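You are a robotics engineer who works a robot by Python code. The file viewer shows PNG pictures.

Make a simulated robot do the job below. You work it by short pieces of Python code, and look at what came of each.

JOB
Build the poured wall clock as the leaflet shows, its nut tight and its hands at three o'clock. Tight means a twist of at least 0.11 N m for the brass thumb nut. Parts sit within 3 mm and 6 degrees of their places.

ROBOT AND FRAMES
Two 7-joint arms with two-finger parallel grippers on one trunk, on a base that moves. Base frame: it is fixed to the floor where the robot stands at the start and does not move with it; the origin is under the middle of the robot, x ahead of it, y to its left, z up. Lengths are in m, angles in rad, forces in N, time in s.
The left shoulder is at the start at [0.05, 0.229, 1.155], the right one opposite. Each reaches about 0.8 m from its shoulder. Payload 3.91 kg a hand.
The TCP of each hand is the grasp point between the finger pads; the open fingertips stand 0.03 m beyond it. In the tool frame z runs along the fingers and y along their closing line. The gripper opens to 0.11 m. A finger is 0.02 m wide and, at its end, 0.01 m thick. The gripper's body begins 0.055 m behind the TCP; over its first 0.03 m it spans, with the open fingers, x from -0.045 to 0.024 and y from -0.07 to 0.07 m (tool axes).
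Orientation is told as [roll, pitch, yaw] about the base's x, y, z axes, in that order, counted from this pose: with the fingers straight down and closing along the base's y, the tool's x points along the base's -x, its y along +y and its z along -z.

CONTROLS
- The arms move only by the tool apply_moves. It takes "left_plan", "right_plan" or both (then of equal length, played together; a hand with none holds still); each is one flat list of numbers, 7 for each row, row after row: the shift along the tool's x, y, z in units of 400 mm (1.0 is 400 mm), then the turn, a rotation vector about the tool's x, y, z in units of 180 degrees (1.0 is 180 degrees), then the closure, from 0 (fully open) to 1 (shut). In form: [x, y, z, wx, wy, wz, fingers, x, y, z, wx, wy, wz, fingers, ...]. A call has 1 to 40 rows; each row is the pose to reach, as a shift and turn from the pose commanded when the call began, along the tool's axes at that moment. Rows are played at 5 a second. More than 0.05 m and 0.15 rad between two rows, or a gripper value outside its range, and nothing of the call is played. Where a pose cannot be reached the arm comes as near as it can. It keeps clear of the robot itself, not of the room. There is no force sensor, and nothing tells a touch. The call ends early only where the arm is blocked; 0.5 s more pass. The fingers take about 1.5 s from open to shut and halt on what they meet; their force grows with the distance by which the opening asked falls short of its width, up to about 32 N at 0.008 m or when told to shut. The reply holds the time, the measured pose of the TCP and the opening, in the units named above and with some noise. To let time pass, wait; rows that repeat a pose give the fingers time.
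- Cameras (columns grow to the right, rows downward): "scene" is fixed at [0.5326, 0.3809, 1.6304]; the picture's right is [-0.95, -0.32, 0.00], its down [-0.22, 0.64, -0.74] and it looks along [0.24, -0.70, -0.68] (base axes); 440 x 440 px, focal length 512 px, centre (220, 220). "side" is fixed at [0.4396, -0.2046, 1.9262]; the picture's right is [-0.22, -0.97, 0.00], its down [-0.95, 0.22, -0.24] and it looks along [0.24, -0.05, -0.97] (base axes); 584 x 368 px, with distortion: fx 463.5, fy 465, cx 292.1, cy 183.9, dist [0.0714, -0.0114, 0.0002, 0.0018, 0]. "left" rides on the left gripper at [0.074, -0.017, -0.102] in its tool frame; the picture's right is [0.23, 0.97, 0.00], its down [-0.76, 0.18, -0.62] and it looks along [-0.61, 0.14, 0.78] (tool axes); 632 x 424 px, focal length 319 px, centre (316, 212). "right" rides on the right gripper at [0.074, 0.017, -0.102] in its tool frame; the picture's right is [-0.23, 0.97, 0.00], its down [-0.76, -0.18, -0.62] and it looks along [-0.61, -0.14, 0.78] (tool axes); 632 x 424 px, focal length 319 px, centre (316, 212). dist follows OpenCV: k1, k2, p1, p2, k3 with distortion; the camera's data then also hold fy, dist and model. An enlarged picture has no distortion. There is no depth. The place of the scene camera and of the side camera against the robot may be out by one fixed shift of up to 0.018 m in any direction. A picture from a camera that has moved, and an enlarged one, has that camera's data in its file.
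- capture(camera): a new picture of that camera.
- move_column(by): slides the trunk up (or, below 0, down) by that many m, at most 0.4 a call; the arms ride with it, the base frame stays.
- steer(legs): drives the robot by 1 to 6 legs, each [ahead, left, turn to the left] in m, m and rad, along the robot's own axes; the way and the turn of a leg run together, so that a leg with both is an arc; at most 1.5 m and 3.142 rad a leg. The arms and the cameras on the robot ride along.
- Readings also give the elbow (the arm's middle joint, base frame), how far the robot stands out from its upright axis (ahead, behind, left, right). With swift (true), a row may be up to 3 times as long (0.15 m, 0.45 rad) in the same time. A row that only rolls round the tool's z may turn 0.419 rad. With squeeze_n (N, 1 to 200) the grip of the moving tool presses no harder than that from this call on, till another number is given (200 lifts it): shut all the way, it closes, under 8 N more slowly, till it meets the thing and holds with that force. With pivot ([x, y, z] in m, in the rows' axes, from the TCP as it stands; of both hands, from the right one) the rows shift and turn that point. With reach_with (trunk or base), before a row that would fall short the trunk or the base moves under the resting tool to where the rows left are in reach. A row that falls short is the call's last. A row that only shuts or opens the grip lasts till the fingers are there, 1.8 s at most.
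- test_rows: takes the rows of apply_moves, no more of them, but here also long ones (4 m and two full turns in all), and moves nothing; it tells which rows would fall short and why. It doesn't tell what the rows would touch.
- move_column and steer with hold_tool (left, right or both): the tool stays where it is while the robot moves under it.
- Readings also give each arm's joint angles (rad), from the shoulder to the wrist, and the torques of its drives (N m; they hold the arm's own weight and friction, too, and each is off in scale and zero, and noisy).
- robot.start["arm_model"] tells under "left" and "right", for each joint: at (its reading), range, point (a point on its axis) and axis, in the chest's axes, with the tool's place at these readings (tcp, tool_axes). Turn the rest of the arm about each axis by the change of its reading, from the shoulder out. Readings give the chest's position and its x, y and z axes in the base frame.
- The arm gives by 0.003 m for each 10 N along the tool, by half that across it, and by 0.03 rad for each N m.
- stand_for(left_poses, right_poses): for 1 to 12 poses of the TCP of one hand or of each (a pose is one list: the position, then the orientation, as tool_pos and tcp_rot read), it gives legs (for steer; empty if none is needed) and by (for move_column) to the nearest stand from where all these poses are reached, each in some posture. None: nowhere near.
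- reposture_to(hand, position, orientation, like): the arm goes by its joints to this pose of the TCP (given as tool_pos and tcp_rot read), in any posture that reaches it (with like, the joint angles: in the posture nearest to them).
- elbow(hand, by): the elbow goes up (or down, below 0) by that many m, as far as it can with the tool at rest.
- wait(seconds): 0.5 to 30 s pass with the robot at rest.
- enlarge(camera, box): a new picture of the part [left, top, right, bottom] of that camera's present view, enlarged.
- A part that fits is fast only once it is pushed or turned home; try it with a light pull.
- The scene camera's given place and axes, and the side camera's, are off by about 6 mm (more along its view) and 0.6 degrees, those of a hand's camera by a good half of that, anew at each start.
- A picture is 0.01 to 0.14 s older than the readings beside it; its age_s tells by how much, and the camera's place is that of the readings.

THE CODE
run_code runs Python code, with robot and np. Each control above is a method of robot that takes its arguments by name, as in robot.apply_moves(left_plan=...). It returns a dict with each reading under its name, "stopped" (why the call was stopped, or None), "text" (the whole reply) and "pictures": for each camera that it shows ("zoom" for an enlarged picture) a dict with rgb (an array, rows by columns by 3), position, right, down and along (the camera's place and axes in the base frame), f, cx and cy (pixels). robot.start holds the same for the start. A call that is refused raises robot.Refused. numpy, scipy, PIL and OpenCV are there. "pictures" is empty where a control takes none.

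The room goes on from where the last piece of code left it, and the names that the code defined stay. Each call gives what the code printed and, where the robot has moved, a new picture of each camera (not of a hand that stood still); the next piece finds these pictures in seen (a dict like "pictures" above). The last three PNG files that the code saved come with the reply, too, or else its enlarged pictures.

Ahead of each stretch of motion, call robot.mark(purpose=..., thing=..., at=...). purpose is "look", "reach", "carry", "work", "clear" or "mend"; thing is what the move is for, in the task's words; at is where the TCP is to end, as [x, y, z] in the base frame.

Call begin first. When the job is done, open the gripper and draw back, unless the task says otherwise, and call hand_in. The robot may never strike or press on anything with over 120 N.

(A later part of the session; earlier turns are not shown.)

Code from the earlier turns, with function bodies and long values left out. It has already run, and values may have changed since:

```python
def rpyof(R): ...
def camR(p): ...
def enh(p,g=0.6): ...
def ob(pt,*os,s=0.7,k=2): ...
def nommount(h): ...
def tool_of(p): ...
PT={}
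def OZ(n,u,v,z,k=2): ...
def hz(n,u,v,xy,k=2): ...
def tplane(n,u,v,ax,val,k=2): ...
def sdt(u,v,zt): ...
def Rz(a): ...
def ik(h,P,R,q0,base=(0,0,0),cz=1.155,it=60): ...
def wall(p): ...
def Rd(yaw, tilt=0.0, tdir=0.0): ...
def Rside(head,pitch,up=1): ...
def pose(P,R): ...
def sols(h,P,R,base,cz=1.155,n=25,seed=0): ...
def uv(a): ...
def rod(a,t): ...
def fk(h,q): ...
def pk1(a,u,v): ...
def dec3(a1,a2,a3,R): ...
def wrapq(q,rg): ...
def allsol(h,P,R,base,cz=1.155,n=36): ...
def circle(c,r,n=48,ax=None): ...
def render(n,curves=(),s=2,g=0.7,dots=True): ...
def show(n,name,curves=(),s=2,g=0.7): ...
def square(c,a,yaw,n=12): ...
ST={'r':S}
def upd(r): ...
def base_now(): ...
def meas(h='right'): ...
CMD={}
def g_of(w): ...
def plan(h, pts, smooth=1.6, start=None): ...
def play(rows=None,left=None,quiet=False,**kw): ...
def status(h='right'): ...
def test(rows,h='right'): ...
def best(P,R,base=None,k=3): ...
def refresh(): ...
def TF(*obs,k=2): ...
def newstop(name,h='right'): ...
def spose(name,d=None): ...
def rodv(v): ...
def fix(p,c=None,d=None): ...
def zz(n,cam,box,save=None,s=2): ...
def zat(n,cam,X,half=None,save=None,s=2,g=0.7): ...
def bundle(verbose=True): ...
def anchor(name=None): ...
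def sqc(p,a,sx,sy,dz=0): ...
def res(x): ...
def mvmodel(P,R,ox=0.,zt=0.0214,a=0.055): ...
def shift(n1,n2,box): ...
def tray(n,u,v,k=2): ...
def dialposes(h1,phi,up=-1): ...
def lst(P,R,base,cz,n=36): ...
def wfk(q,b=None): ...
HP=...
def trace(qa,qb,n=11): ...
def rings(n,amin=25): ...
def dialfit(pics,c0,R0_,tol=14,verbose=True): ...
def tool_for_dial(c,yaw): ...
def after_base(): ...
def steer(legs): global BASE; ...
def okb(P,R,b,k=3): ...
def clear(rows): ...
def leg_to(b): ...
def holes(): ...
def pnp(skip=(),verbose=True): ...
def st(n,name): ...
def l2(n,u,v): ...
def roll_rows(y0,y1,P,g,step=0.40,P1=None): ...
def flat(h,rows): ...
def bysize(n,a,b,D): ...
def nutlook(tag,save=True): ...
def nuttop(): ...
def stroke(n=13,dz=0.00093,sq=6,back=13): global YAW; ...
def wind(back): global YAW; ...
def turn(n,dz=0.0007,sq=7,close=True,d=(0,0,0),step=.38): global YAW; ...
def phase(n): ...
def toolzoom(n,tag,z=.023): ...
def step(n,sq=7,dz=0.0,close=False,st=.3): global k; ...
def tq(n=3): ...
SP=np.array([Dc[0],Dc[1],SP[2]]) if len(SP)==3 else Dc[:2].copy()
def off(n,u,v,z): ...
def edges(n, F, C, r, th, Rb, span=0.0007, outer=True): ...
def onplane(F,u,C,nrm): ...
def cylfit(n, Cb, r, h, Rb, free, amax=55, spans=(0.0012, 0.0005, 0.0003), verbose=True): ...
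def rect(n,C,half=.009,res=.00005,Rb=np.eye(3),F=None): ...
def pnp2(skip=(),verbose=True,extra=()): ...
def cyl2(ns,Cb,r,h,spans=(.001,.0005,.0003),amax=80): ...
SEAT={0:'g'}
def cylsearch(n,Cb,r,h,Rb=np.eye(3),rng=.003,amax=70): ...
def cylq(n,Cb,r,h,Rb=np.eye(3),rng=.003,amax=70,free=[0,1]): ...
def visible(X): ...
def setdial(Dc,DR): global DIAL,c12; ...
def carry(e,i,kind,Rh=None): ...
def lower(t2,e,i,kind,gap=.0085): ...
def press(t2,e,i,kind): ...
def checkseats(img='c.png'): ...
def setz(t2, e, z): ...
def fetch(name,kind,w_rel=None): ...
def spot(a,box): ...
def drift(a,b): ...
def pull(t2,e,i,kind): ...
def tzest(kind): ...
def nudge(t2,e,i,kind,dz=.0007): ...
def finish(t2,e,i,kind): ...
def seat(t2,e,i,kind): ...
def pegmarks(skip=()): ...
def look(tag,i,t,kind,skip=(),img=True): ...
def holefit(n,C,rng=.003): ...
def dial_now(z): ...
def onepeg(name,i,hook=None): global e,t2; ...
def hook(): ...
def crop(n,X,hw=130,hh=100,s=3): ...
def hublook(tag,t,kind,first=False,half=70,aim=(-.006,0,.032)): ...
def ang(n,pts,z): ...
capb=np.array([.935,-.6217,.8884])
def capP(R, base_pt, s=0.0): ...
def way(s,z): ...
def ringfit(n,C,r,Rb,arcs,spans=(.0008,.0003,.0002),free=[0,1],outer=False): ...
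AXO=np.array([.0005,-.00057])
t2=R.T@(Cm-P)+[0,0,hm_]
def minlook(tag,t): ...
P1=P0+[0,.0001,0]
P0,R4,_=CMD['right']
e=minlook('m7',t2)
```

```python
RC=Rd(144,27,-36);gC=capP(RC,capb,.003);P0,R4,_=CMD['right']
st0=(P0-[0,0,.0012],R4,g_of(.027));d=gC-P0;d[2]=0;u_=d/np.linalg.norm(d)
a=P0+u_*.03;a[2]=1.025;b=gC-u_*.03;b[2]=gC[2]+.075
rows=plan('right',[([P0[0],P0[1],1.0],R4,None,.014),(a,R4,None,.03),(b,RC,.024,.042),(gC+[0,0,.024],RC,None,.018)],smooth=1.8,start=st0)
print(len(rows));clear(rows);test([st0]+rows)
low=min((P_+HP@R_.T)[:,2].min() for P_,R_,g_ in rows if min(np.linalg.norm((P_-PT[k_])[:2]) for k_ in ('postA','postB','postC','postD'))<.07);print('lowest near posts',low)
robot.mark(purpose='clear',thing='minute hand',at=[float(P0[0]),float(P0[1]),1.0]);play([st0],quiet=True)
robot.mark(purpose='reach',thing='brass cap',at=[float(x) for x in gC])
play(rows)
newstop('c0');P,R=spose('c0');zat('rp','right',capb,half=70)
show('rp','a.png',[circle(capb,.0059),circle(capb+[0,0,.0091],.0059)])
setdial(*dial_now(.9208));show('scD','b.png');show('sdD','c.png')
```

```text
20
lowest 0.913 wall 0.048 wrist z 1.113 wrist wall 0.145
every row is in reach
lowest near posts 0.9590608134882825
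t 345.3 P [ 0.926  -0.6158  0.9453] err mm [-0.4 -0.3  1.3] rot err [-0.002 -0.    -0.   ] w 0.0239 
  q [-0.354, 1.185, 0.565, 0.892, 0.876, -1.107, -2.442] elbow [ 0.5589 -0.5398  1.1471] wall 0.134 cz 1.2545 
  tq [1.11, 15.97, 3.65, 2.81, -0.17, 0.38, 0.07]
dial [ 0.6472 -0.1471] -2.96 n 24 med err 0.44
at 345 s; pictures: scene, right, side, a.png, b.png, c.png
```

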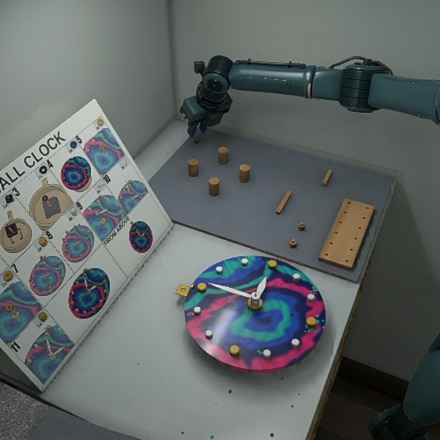

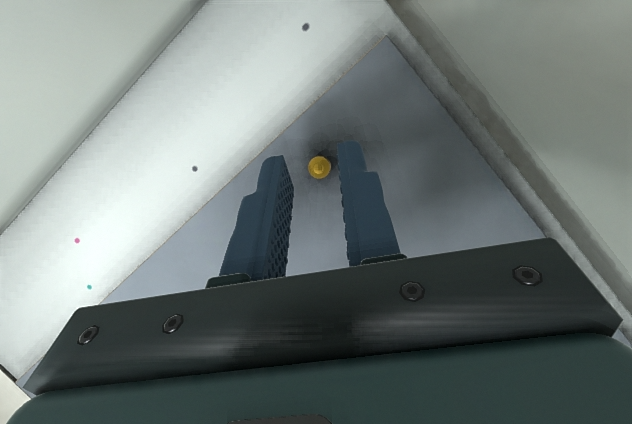

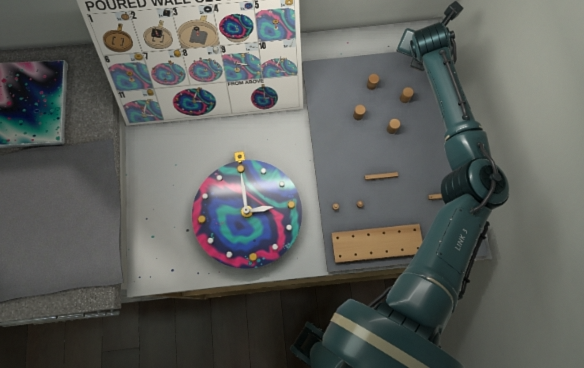

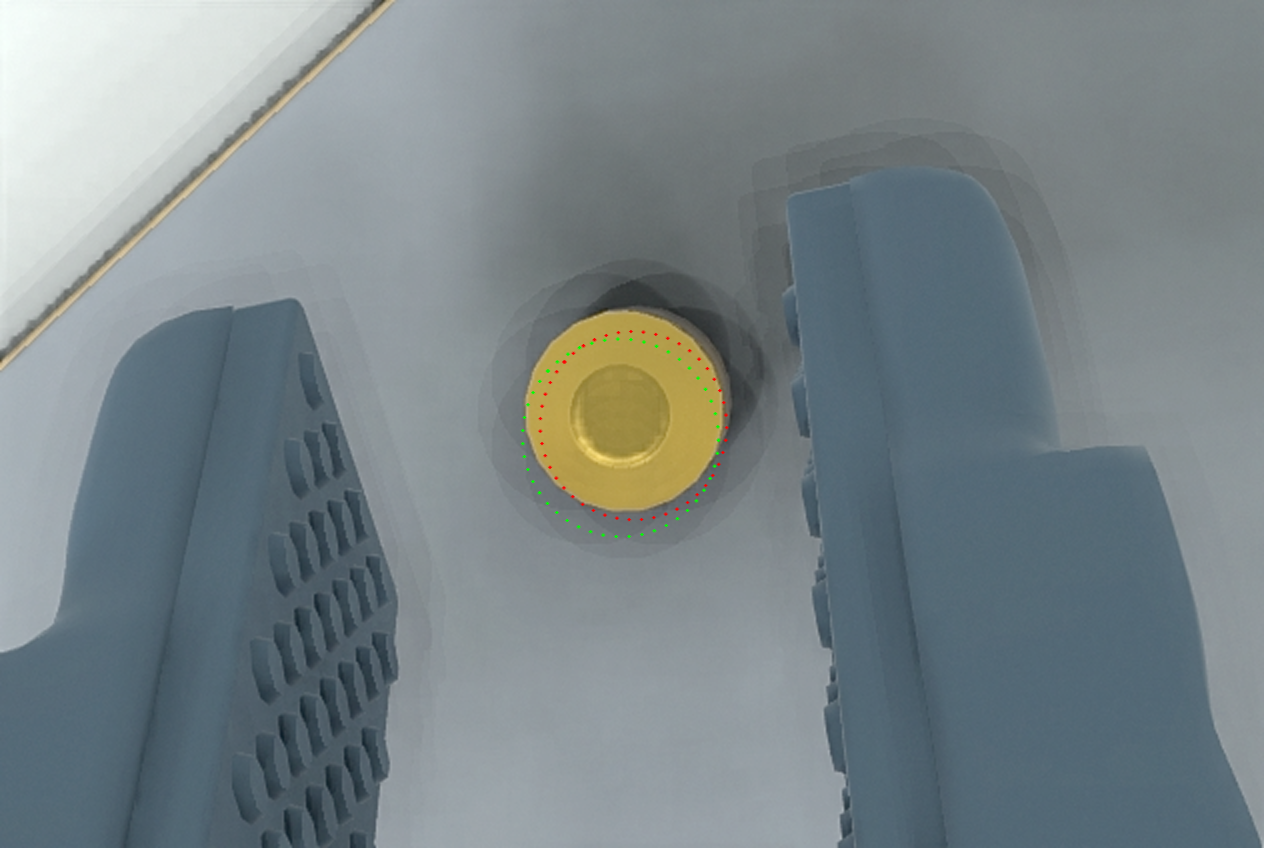

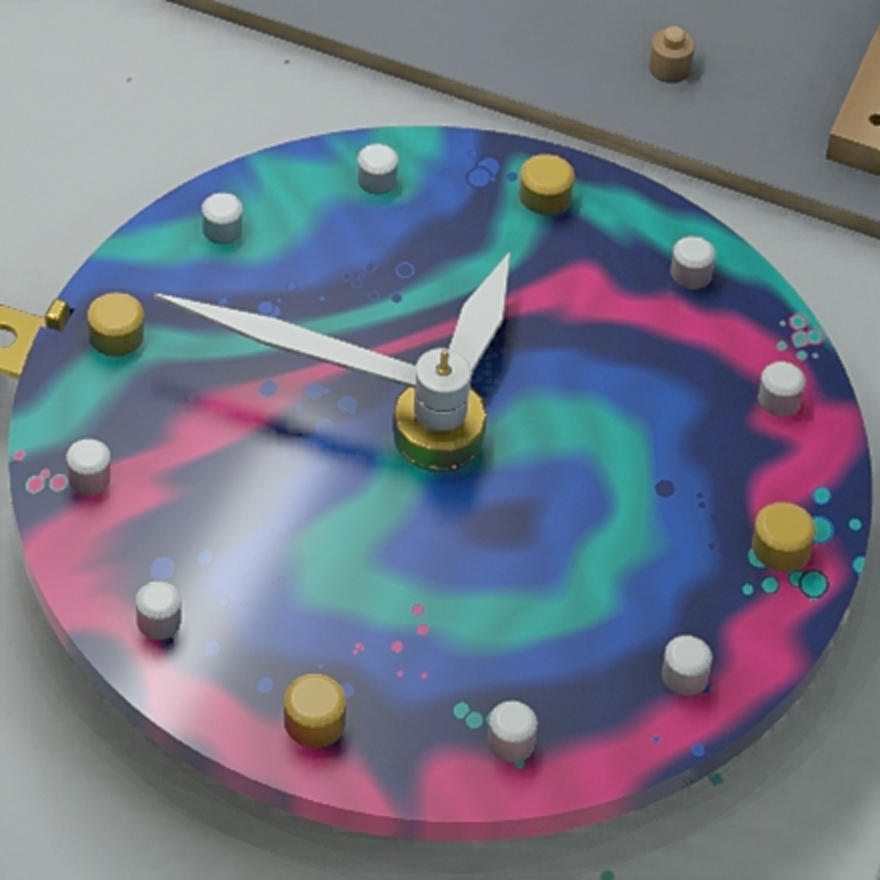

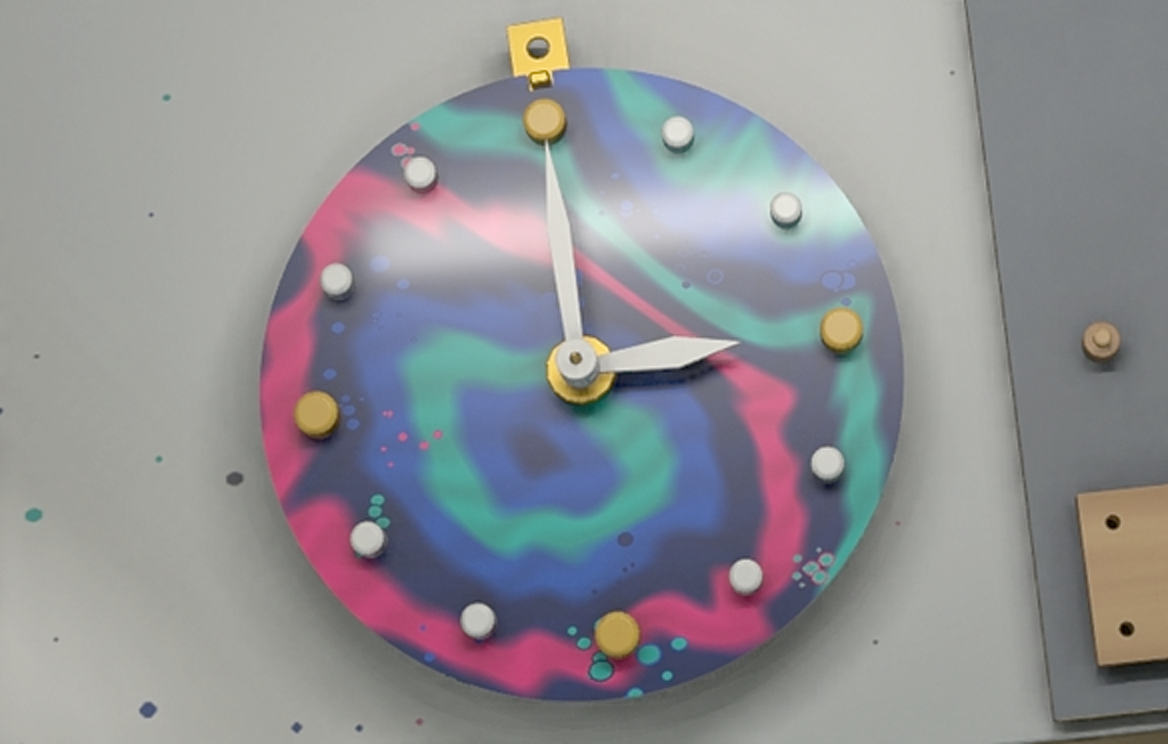

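```python
C0=OZ('rp',624,411,.8975);Cc,rc,q=ringfit('rp',C0,.0059,np.eye(3),[(70,290)],spans=(.0005,.0002),free=[0,1,3]);print(Cc-capb,rc,q)
Ct,rt,q=ringfit('rp',Cc+[0,0,.0023],.0029,np.eye(3),[(0,357)],spans=(.0005,.0002),free=[0,1,3]);print(Ct-Cc,rt,q)
cb=np.array([Cc[0],Cc[1],.8884]);want=capP(RC,cb,.003);g=want-(P-CMD['right'][0])*np.array([1,1,.8]);print(g,want)
rows=plan('right',[(g+[0,0,.012],RC,None,.012),(g,RC,None,.008)],smooth=1.)
play(rows)
newstop('c1');P,R=spose('c1');zat('rp','right',cb,half=53)
C1,r1,q=ringfit('rp',cb+[0,0,.0091],rc,np.eye(3),[(70,290)],spans=(.0015,.0005,.0002));print('cap - wanted',(C1-cb)[:2]*1e3,'TCP - wanted',(P-want)*1e3,'in tool',R.T@(C1-[0,0,.0091]-P)*1e3,q)
show('rp','a.png',[circle(C1,rc)]);zat('sq','scene',cb,half=37,save='b.png')
```

```text
[ 0.0009 -0.0013  0.0091] 0.005934929775103352 1.0
[0.     0.     0.0023] 0.0029554271546954137 0.83
[ 0.9274 -0.6163  0.9189] [ 0.9273 -0.6168  0.92  ]
t 346.4 P [ 0.9243 -0.6158  0.9207] err mm [-3.1  0.5  1.8] rot err [-0.002 -0.003  0.001] w 0.0239 
  q [-0.274, 1.162, 0.468, 0.831, 0.869, -1.045, -2.452] elbow [ 0.5609 -0.5358  1.1389] wall 0.138 cz 1.2545 
  tq [1.76, 15.65, 3.12, 2.55, -0.16, 0.4, 0.08]
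cap - wanted [-0.8723  0.0339] TCP - wanted [-1.8739  0.8289  0.3275] in tool [-3.9927  0.0797 33.8016] 1.0
at 346 s; pictures: scene, right, side, a.png, b.png
```

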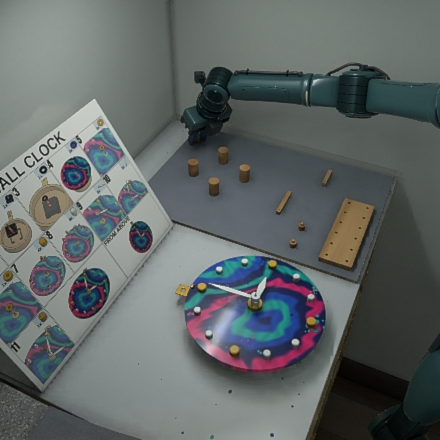

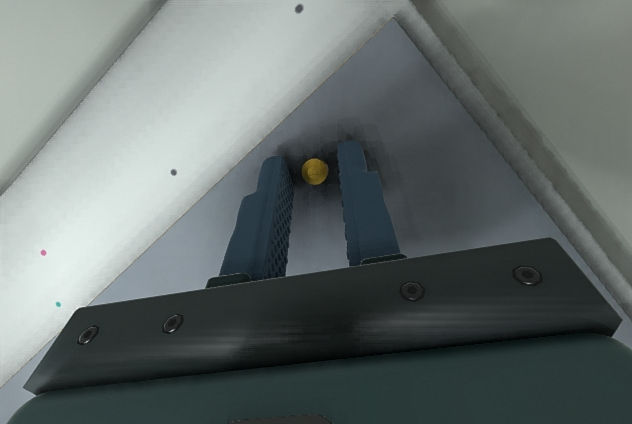

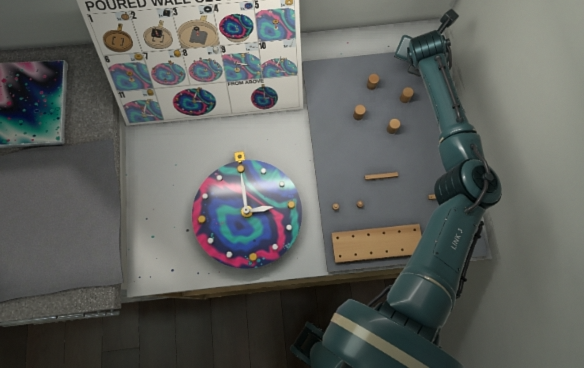

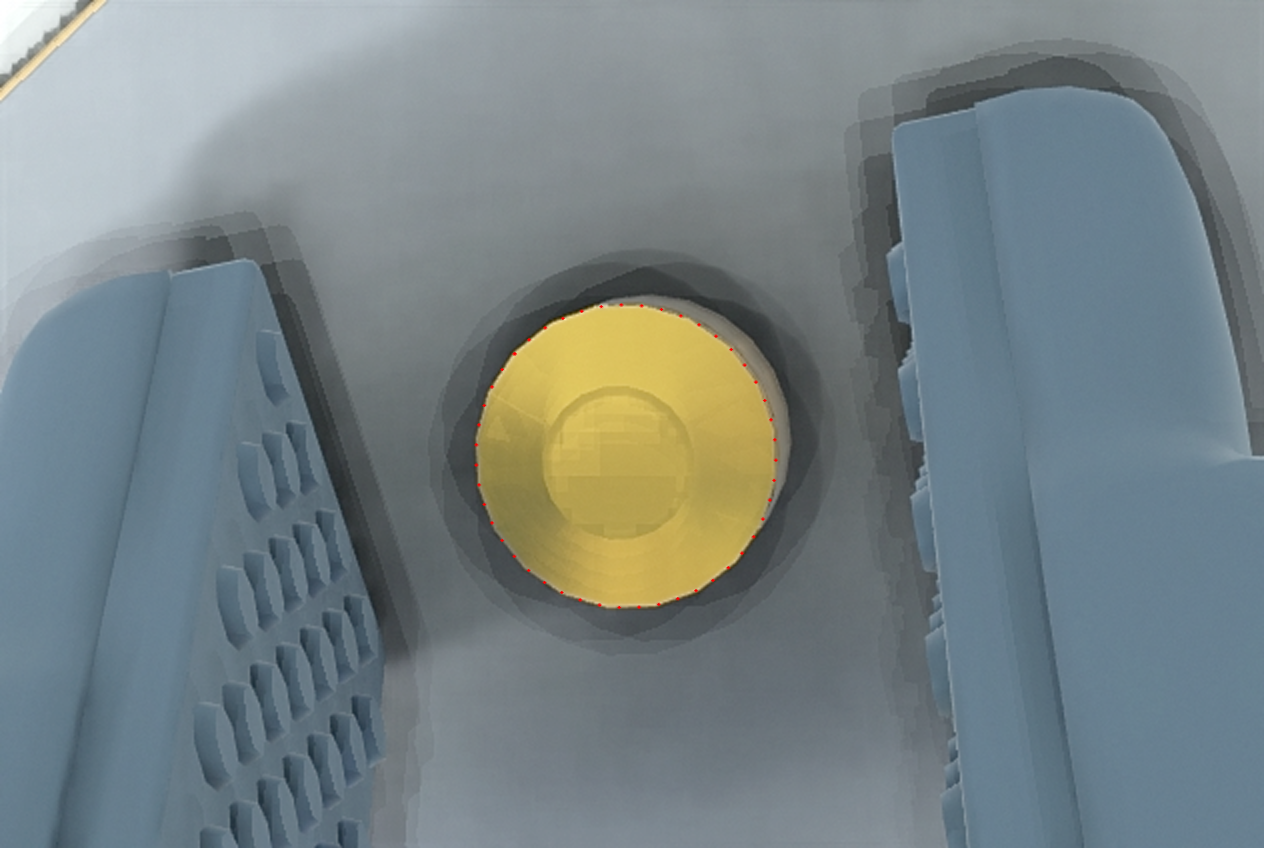

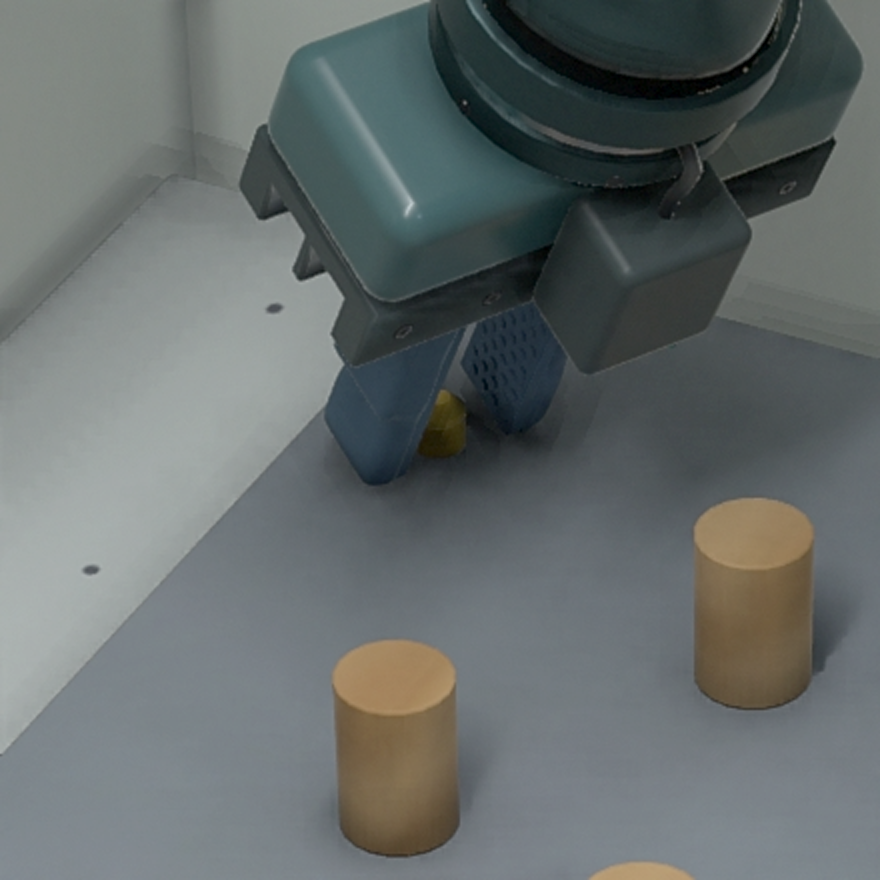

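```python
P0=CMD['right'][0];g=P0+np.array([np.cos(np.radians(-36)),np.sin(np.radians(-36)),0])*.001+[0,0,-.0004]
play([(g,RC,g_of(.020)),(g,RC,1.0)],squeeze_n=30)
newstop('c2');P,R=spose('c2');zat('rp','right',cb,half=53)
C1,r1,q=ringfit('rp',C1,rc,np.eye(3),[(60,120),(240,300)],spans=(.0015,.0005,.0002));Ct,_,q2=ringfit('rp',C1+[0,0,.0023],rt,np.eye(3),[(0,357)],spans=(.0004,.0002))
tcs=R.T@(C1-P);upT=R.T@np.array([0,0,1.]);print('shoulder in tool',tcs*1e3,q,'top-shoulder',(Ct-C1)*1e3,q2)
show('rp','b.png',[circle(C1,rc),circle(Ct,rt)])
if not .009<ST['r']['right_grip_width']<.013: raise RuntimeError('no cap')
tcb=tcs-upT*.0091;HD=0.;RS=Rz(np.radians(HD+36))@RC;ax=SP[:2]+AXO*.7
end=np.array([ax[0],ax[1],.958+.012])-RS@tcb
d=end-g;d[2]=0;u_=d/np.linalg.norm(d);a=g+u_*.02;a[2]=g[2]+.07;b=end-u_*.015;b[2]=end[2]+.022
rows=plan('right',[(g+[0,0,.028],RC,None,.014),(a,RC,None,.025),(b,RS,None,.042),(end+[0,0,.011],RS,None,.016),(end,RS,None,.012)],smooth=1.8)
print(len(rows));clear(rows);test(rows)
print('cap lowest near posts',min((P_+R_@tcb)[2] for P_,R_,g_ in rows if min(np.linalg.norm((P_+R_@tcb-PT[k_])[:2]) for k_ in ('postA','postB','postC','postD'))<.05))
print('body',np.round([(end+RS@h_)-[*SP[:2],0] for h_ in HP[[0,4,16]]],3))
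```

```text
t 347.1 P [ 0.9269 -0.6163  0.9195] err mm [-1.3  0.5  1. ] rot err [-0.002 -0.003  0.001] w 0.0106 
  q [-0.257, 1.166, 0.456, 0.817, 0.871, -1.042, -2.459] elbow [ 0.5613 -0.5336  1.1387] wall 0.141 cz 1.2545 
  tq [0.92, 14.68, 2.84, 2.32, -0.13, 0.25, 0.09]
shoulder in tool [-0.5569  0.1878 24.821 ] 0.83 top-shoulder [0.0054 0.0969 2.3   ] 0.97
21
lowest 0.891 wall 0.047 wrist z 1.092 wrist wall 0.144
every row is in reach
cap lowest near posts 0.9623993263111045
body [[-0.006  0.045  0.97 ]
 [-0.057  0.054  1.04 ]
 [-0.076  0.025  1.03 ]]
at 347 s; pictures: scene, right, side, b.png
```

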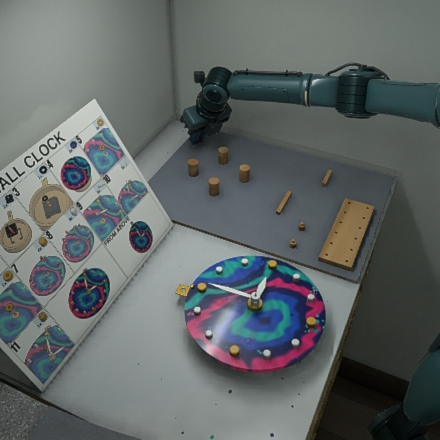

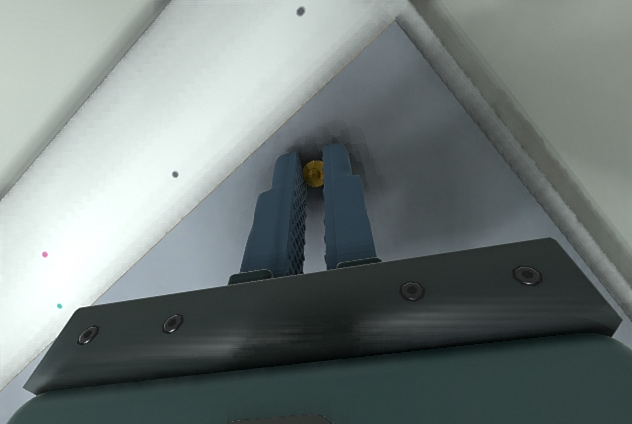

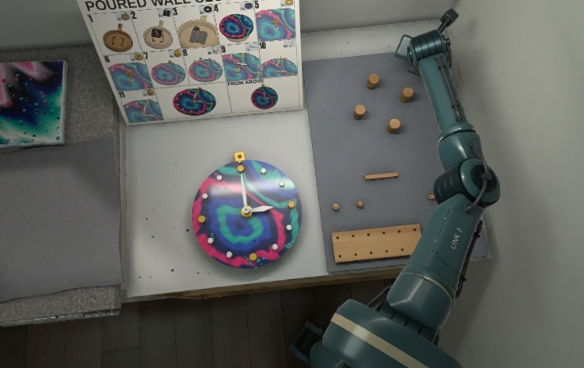

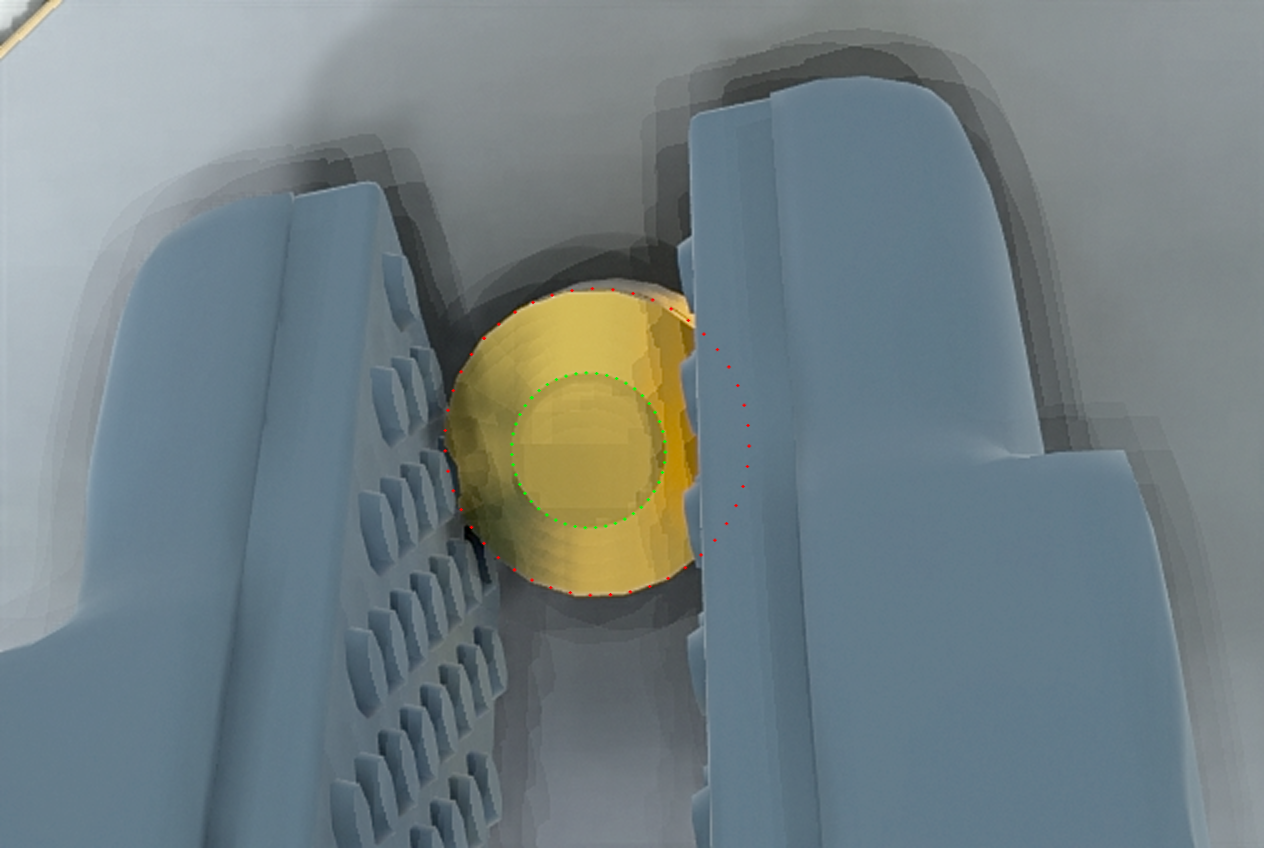

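```python
robot.mark(purpose='carry',thing='brass cap',at=[float(x) for x in end-[0,0,.019]])
play(rows)
def caplook(tag,half=70):
    global tcs
    newstop(tag);P,R=pnp2(tuple(SEAT),extra=pegmarks());zat('rq','right',P+R@tcb,half=53);up=R@upT
    Rb=np.linalg.qr(np.c_[up,[1,0,0],[0,1,0]])[0];Rb=np.c_[Rb[:,1],Rb[:,2],up];Rb[:,1]=np.cross(up,Rb[:,0])
    Ct,_,q2=ringfit('rq',P+R@tcs+up*.0023,rt,Rb,[(0,357)],spans=(.0005,.0002));Cs,_,q=ringfit('rq',P+R@tcs,rc,Rb,[(60,120),(240,300)],spans=(.0004,.0002))
    Cb=Cs-up*.0091;ax=SP[:2]+AXO*.7;e=Cb-np.r_[ax,0]
    print('TCP-cmd',np.round((P-CMD['right'][0])*1e3,2),'in hand',np.round(R.T@(Cs-P)*1e3,2),q,'top-shoulder',np.round((Ct-Cs)*1e3,2),q2,'CAP-AXIS',np.round(e[:2]*1e3,2),'bottom z',round(e[2],4))
    show('rq','a.png',[circle(Cs,rc),circle(Ct,rt),circle([*ax,.9498],.0074),circle([*ax,.9313],.0127)]);return e
e=caplook('c3');zat('sq','scene',[SP[0],SP[1],.965],half=37,save='b.png')
```

```text
t 351.8 P [ 0.6364 -0.146   1.003 ] err mm [-0.4  1.3  1.5] rot err [-0.002  0.    -0.006] w 0.0106 
  q [0.51, 1.026, -0.714, 2.328, 0.658, -1.901, -1.421] elbow [ 0.6163 -0.4333  1.1106] wall 0.247 cz 1.2541 
  tq [6.12, 6.47, 3.71, 2.8, -0.33, -0.03, 0.08]
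pnp [(103, 0.59, 3.5), (109, 0.81, 3.7), (110, 0.69, 3.7), (111, 0.87, 3.4), (102, 0.84, 2.9), (104, 0.66, 3.6)] [-0.8  0.3  1.1  0.8 -0.5  0.1 -0.1 -0.9  1.   0.4 -0.2 -1.2] d [-0.5 -0.6 -0.7  0.6 -0.9  0. ]
TCP-cmd [-0.01  0.62  0.54] in hand [-0.57  0.19 24.81] 0.83 top-shoulder [0.3  0.12 2.3 ] 0.7 CAP-AXIS [-0.02  0.52] bottom z 0.9705
at 352 s; pictures: scene, right, side, a.png, b.png
```

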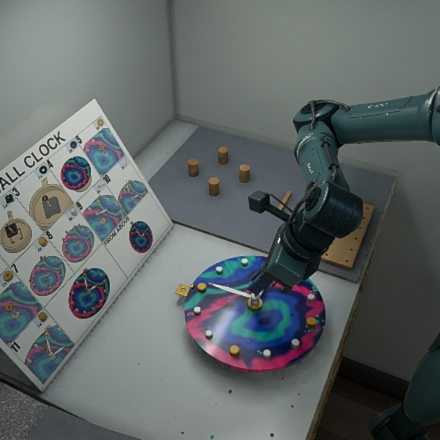

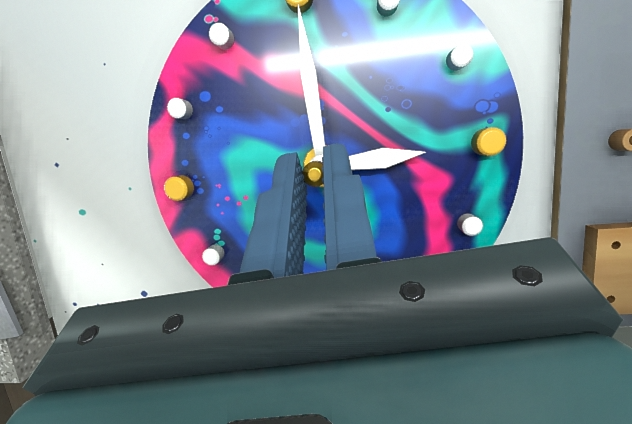

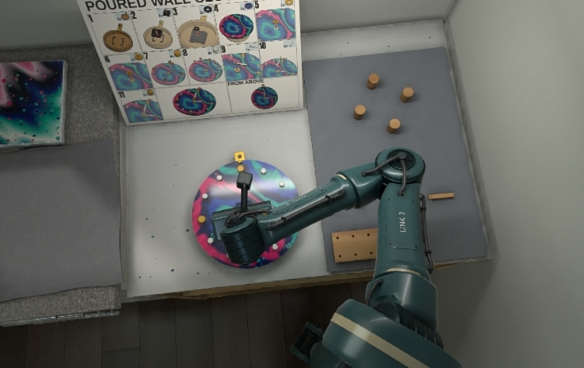

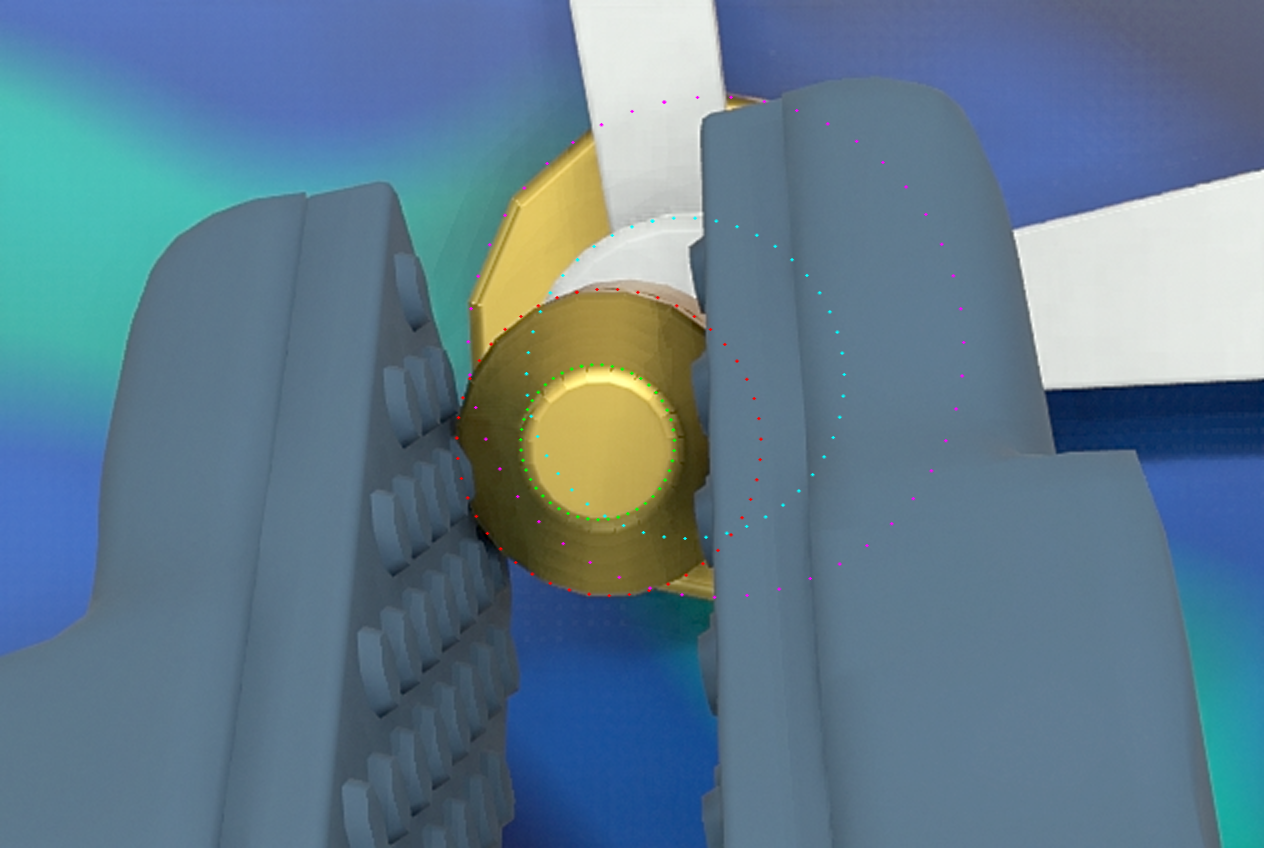

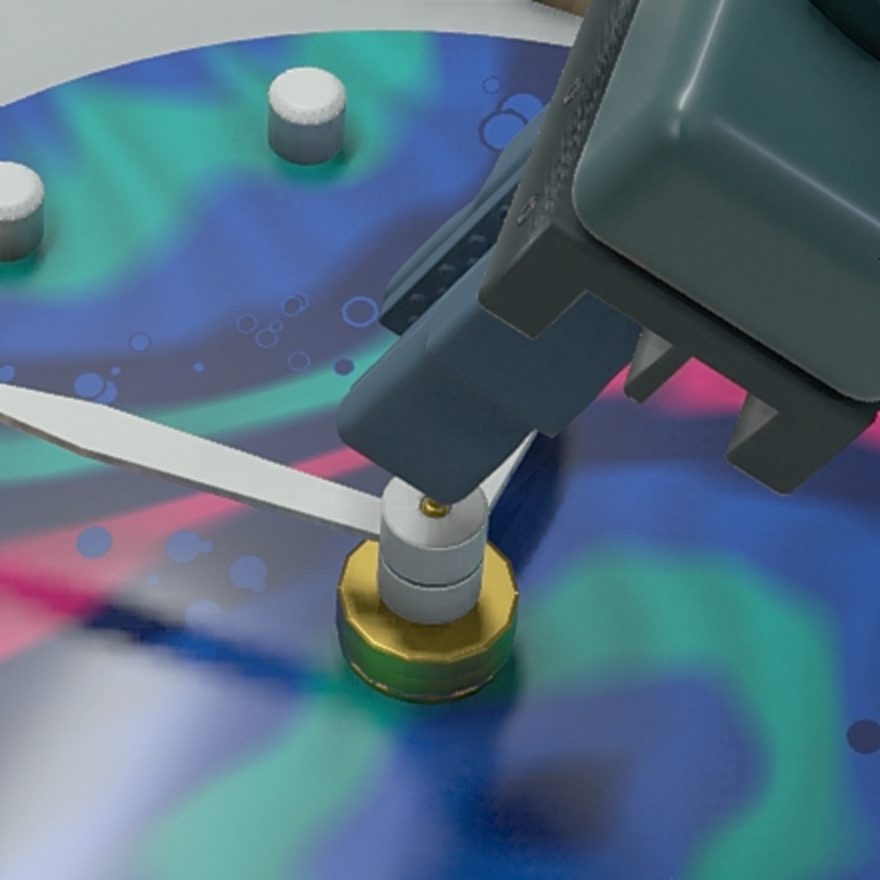

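```python
P0,R5,_=CMD['right'];dz=e[2]-.9602;P1=P0+[-e[0],-e[1],0]
play([(P1-[0,0,dz*s_],R5,1.0) for s_ in (.3,.65,1.)],quiet=True)
e=caplook('c4');status()
Ch,_,q=ringfit('rq',np.array([*(SP[:2]+AXO*.7),.9498]),.0074,np.eye(3),[(-180,180)],spans=(.0004,.0002));print((Ch[:2]-SP[:2]-AXO*.7)*1e3,q)
```

```text
pnp [(103, 0.71, 3.5), (109, 0.65, 3.7), (110, 0.71, 3.7), (111, 0.84, 3.5), (102, 0.88, 2.9), (104, 0.74, 3.6)] [-1.   0.4  1.1  0.6 -0.6  0.1 -0.2 -0.8  0.9  0.3  0.  -0.9] d [-1.  -0.1 -0.3  0.6 -1.   0.4]
TCP-cmd [-0.79  0.69 -0.52] in hand [-0.56  0.22 24.82] 0.81 top-shoulder [ 0.14 -0.11  2.3 ] 0.65 CAP-AXIS [-0.75  0.07] bottom z 0.9592
t 352.8 P [ 0.6367 -0.1469  0.9915] err mm [-0.2  0.9  0.4] rot err [-0.002  0.    -0.008] w 0.0106 
  q [0.487, 1.026, -0.73, 2.316, 0.628, -1.873, -1.414] elbow [ 0.6127 -0.4351  1.1117] wall 0.245 cz 1.2541 
  tq [6.19, 5.74, 3.48, 2.8, -0.31, -0.07, 0.06]
[ 0.0562 -0.0263] 0.55
at 353 s; pictures: scene, right, side, a.png
```

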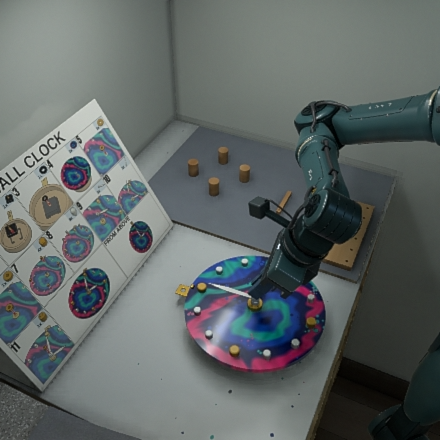

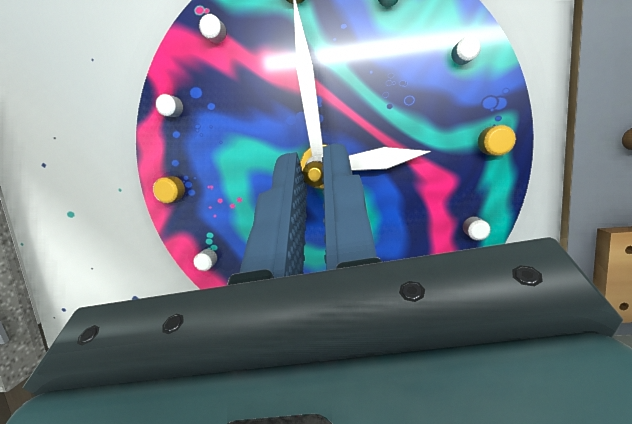

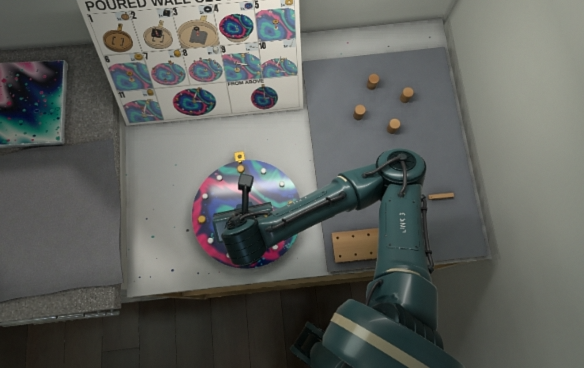

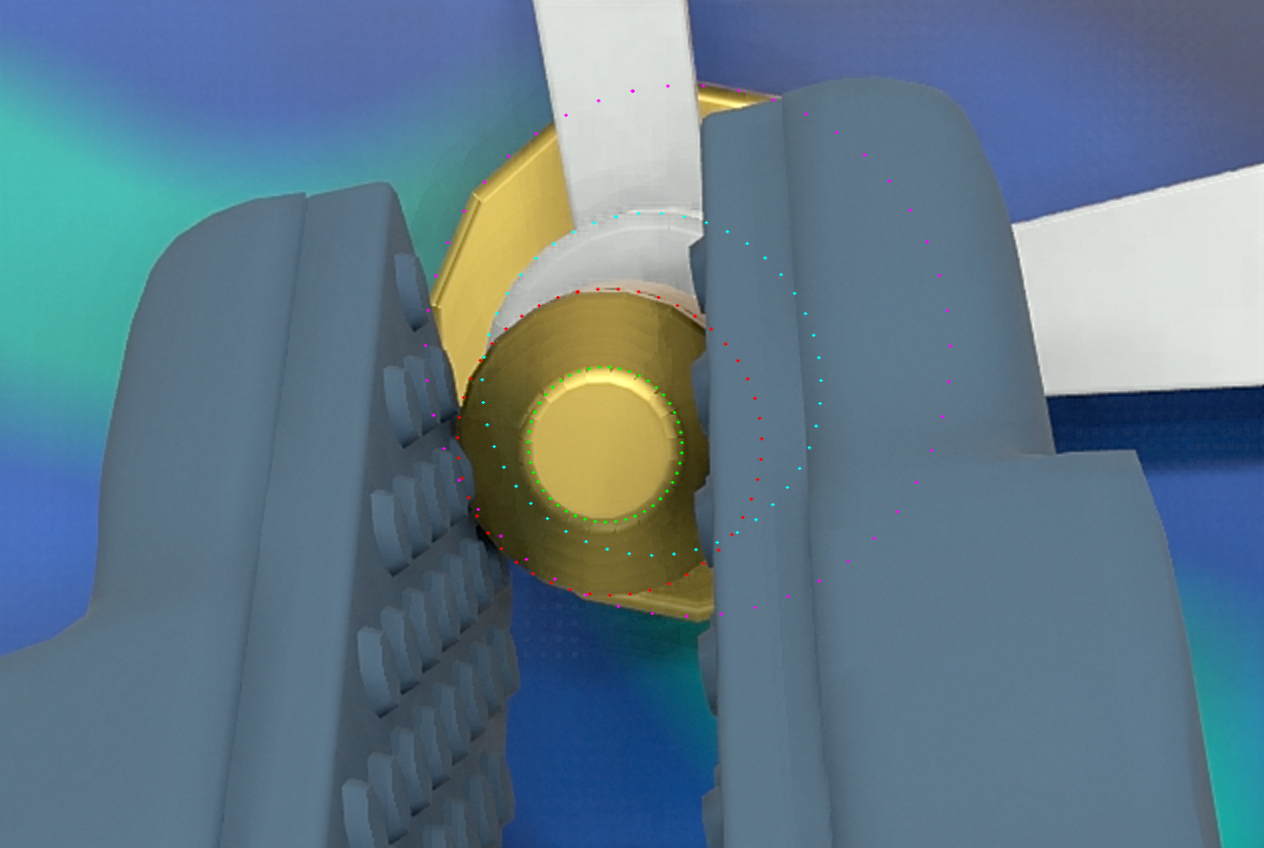

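```python
robot.mark(purpose='work',thing='brass cap',at=[float(x) for x in end-[0,0,.019]])
P0,R5,_=CMD['right'];P1=P0+[-e[0]*.85,-e[1],0]
play([(P1-[0,0,z_],R5,1.0) for z_ in (.0002,.0017,.0035)],quiet=True)
e=caplook('c5');status()
```

```text
pnp [(103, 0.61, 3.4), (109, 0.62, 3.7), (110, 0.76, 3.7), (111, 0.84, 3.5), (108, 0.62, 3.7), (102, 0.91, 2.8)] [-1.8  0.1  1.1  0.2 -0.8 -0.3 -0.4 -1.1  1.1  0.4  0.6  0.5] d [-1.  -0.5 -0.2  0.5 -1.7 -1.1]
TCP-cmd [-0.19  0.57 -0.23] in hand [-0.57  0.22 24.82] 0.76 top-shoulder [0.31 0.   2.3 ] 0.57 CAP-AXIS [ 0.44 -0.17] bottom z 0.9559
t 353.8 P [ 0.6379 -0.1469  0.9878] err mm [0.4 1.  0.2] rot err [-0.002  0.002 -0.003] w 0.0106 
  q [0.48, 1.028, -0.735, 2.309, 0.623, -1.861, -1.415] elbow [ 0.6114 -0.4384  1.1102] wall 0.241 cz 1.2541 
  tq [6.18, 5.72, 3.38, 2.6, -0.44, -0.03, 0.07]
at 354 s; pictures: scene, right, side, a.png
```

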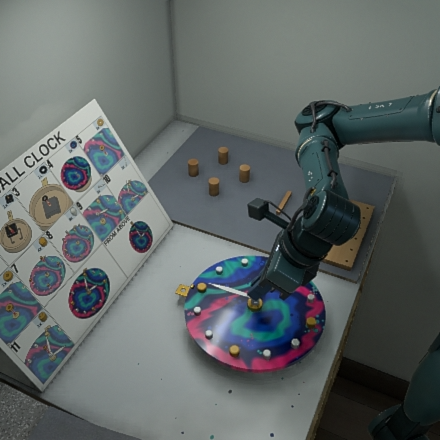

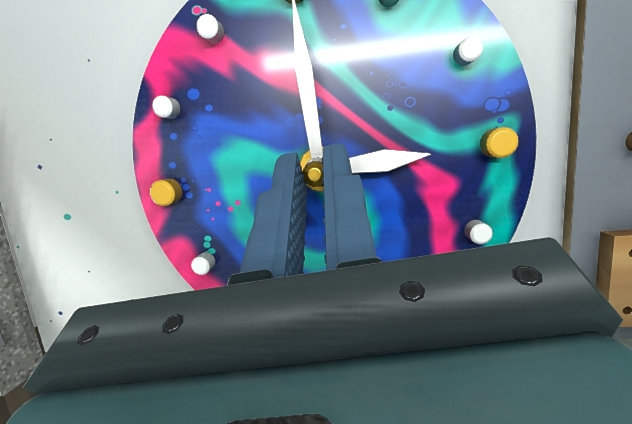

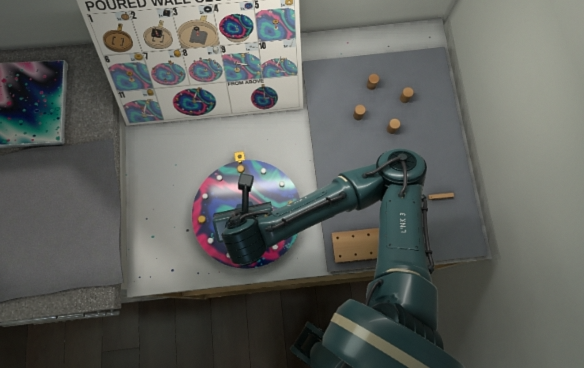

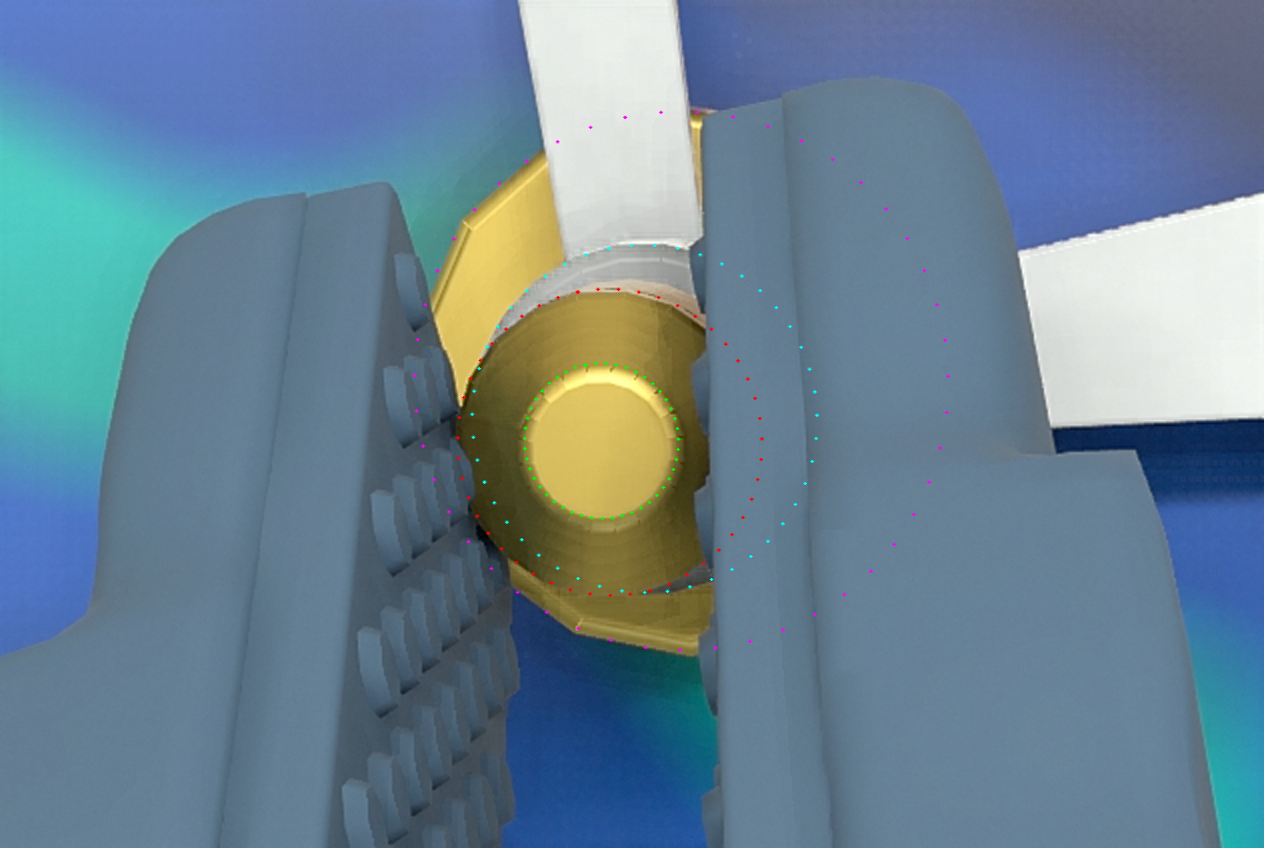

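```python
P0,R5,_=CMD['right'];P1=P0+[-.0003,.0001,0]
play([(P1-[0,0,z_],R5,1.0) for z_ in (.0015,.0035,.0055,.007)],quiet=True)
e=caplook('c6');status()
```

```text
pnp [(103, 0.63, 3.5), (109, 0.59, 3.6), (110, 0.79, 3.6), (111, 0.88, 3.4), (108, 0.64, 3.7), (102, 0.96, 2.8)] [-0.8  0.1  0.6  0.3 -0.8 -0.2 -0.2 -0.8  0.8  0.3  0.5  0.2] d [-0.4 -0.5  0.3  0.5 -1.3  0.8]
TCP-cmd [-0.23  0.46  3.67] in hand [-0.58  0.14 24.81] 0.79 top-shoulder [0.3  0.07 2.3 ] 0.58 CAP-AXIS [ 0.32 -0.02] bottom z 0.9529
t 354.7 P [ 0.6376 -0.1467  0.9839] err mm [0.4 1.1 3.3] rot err [ 0.001 -0.008 -0.008] w 0.0106 
  q [0.473, 1.028, -0.742, 2.307, 0.606, -1.85, -1.41] elbow [ 0.6095 -0.4379  1.109 ] wall 0.241 cz 1.2559 
  tq [3.11, 4.9, 1.06, 2.3, 0.58, 0.18, 0.09]
at 355 s; pictures: scene, side, a.png
```

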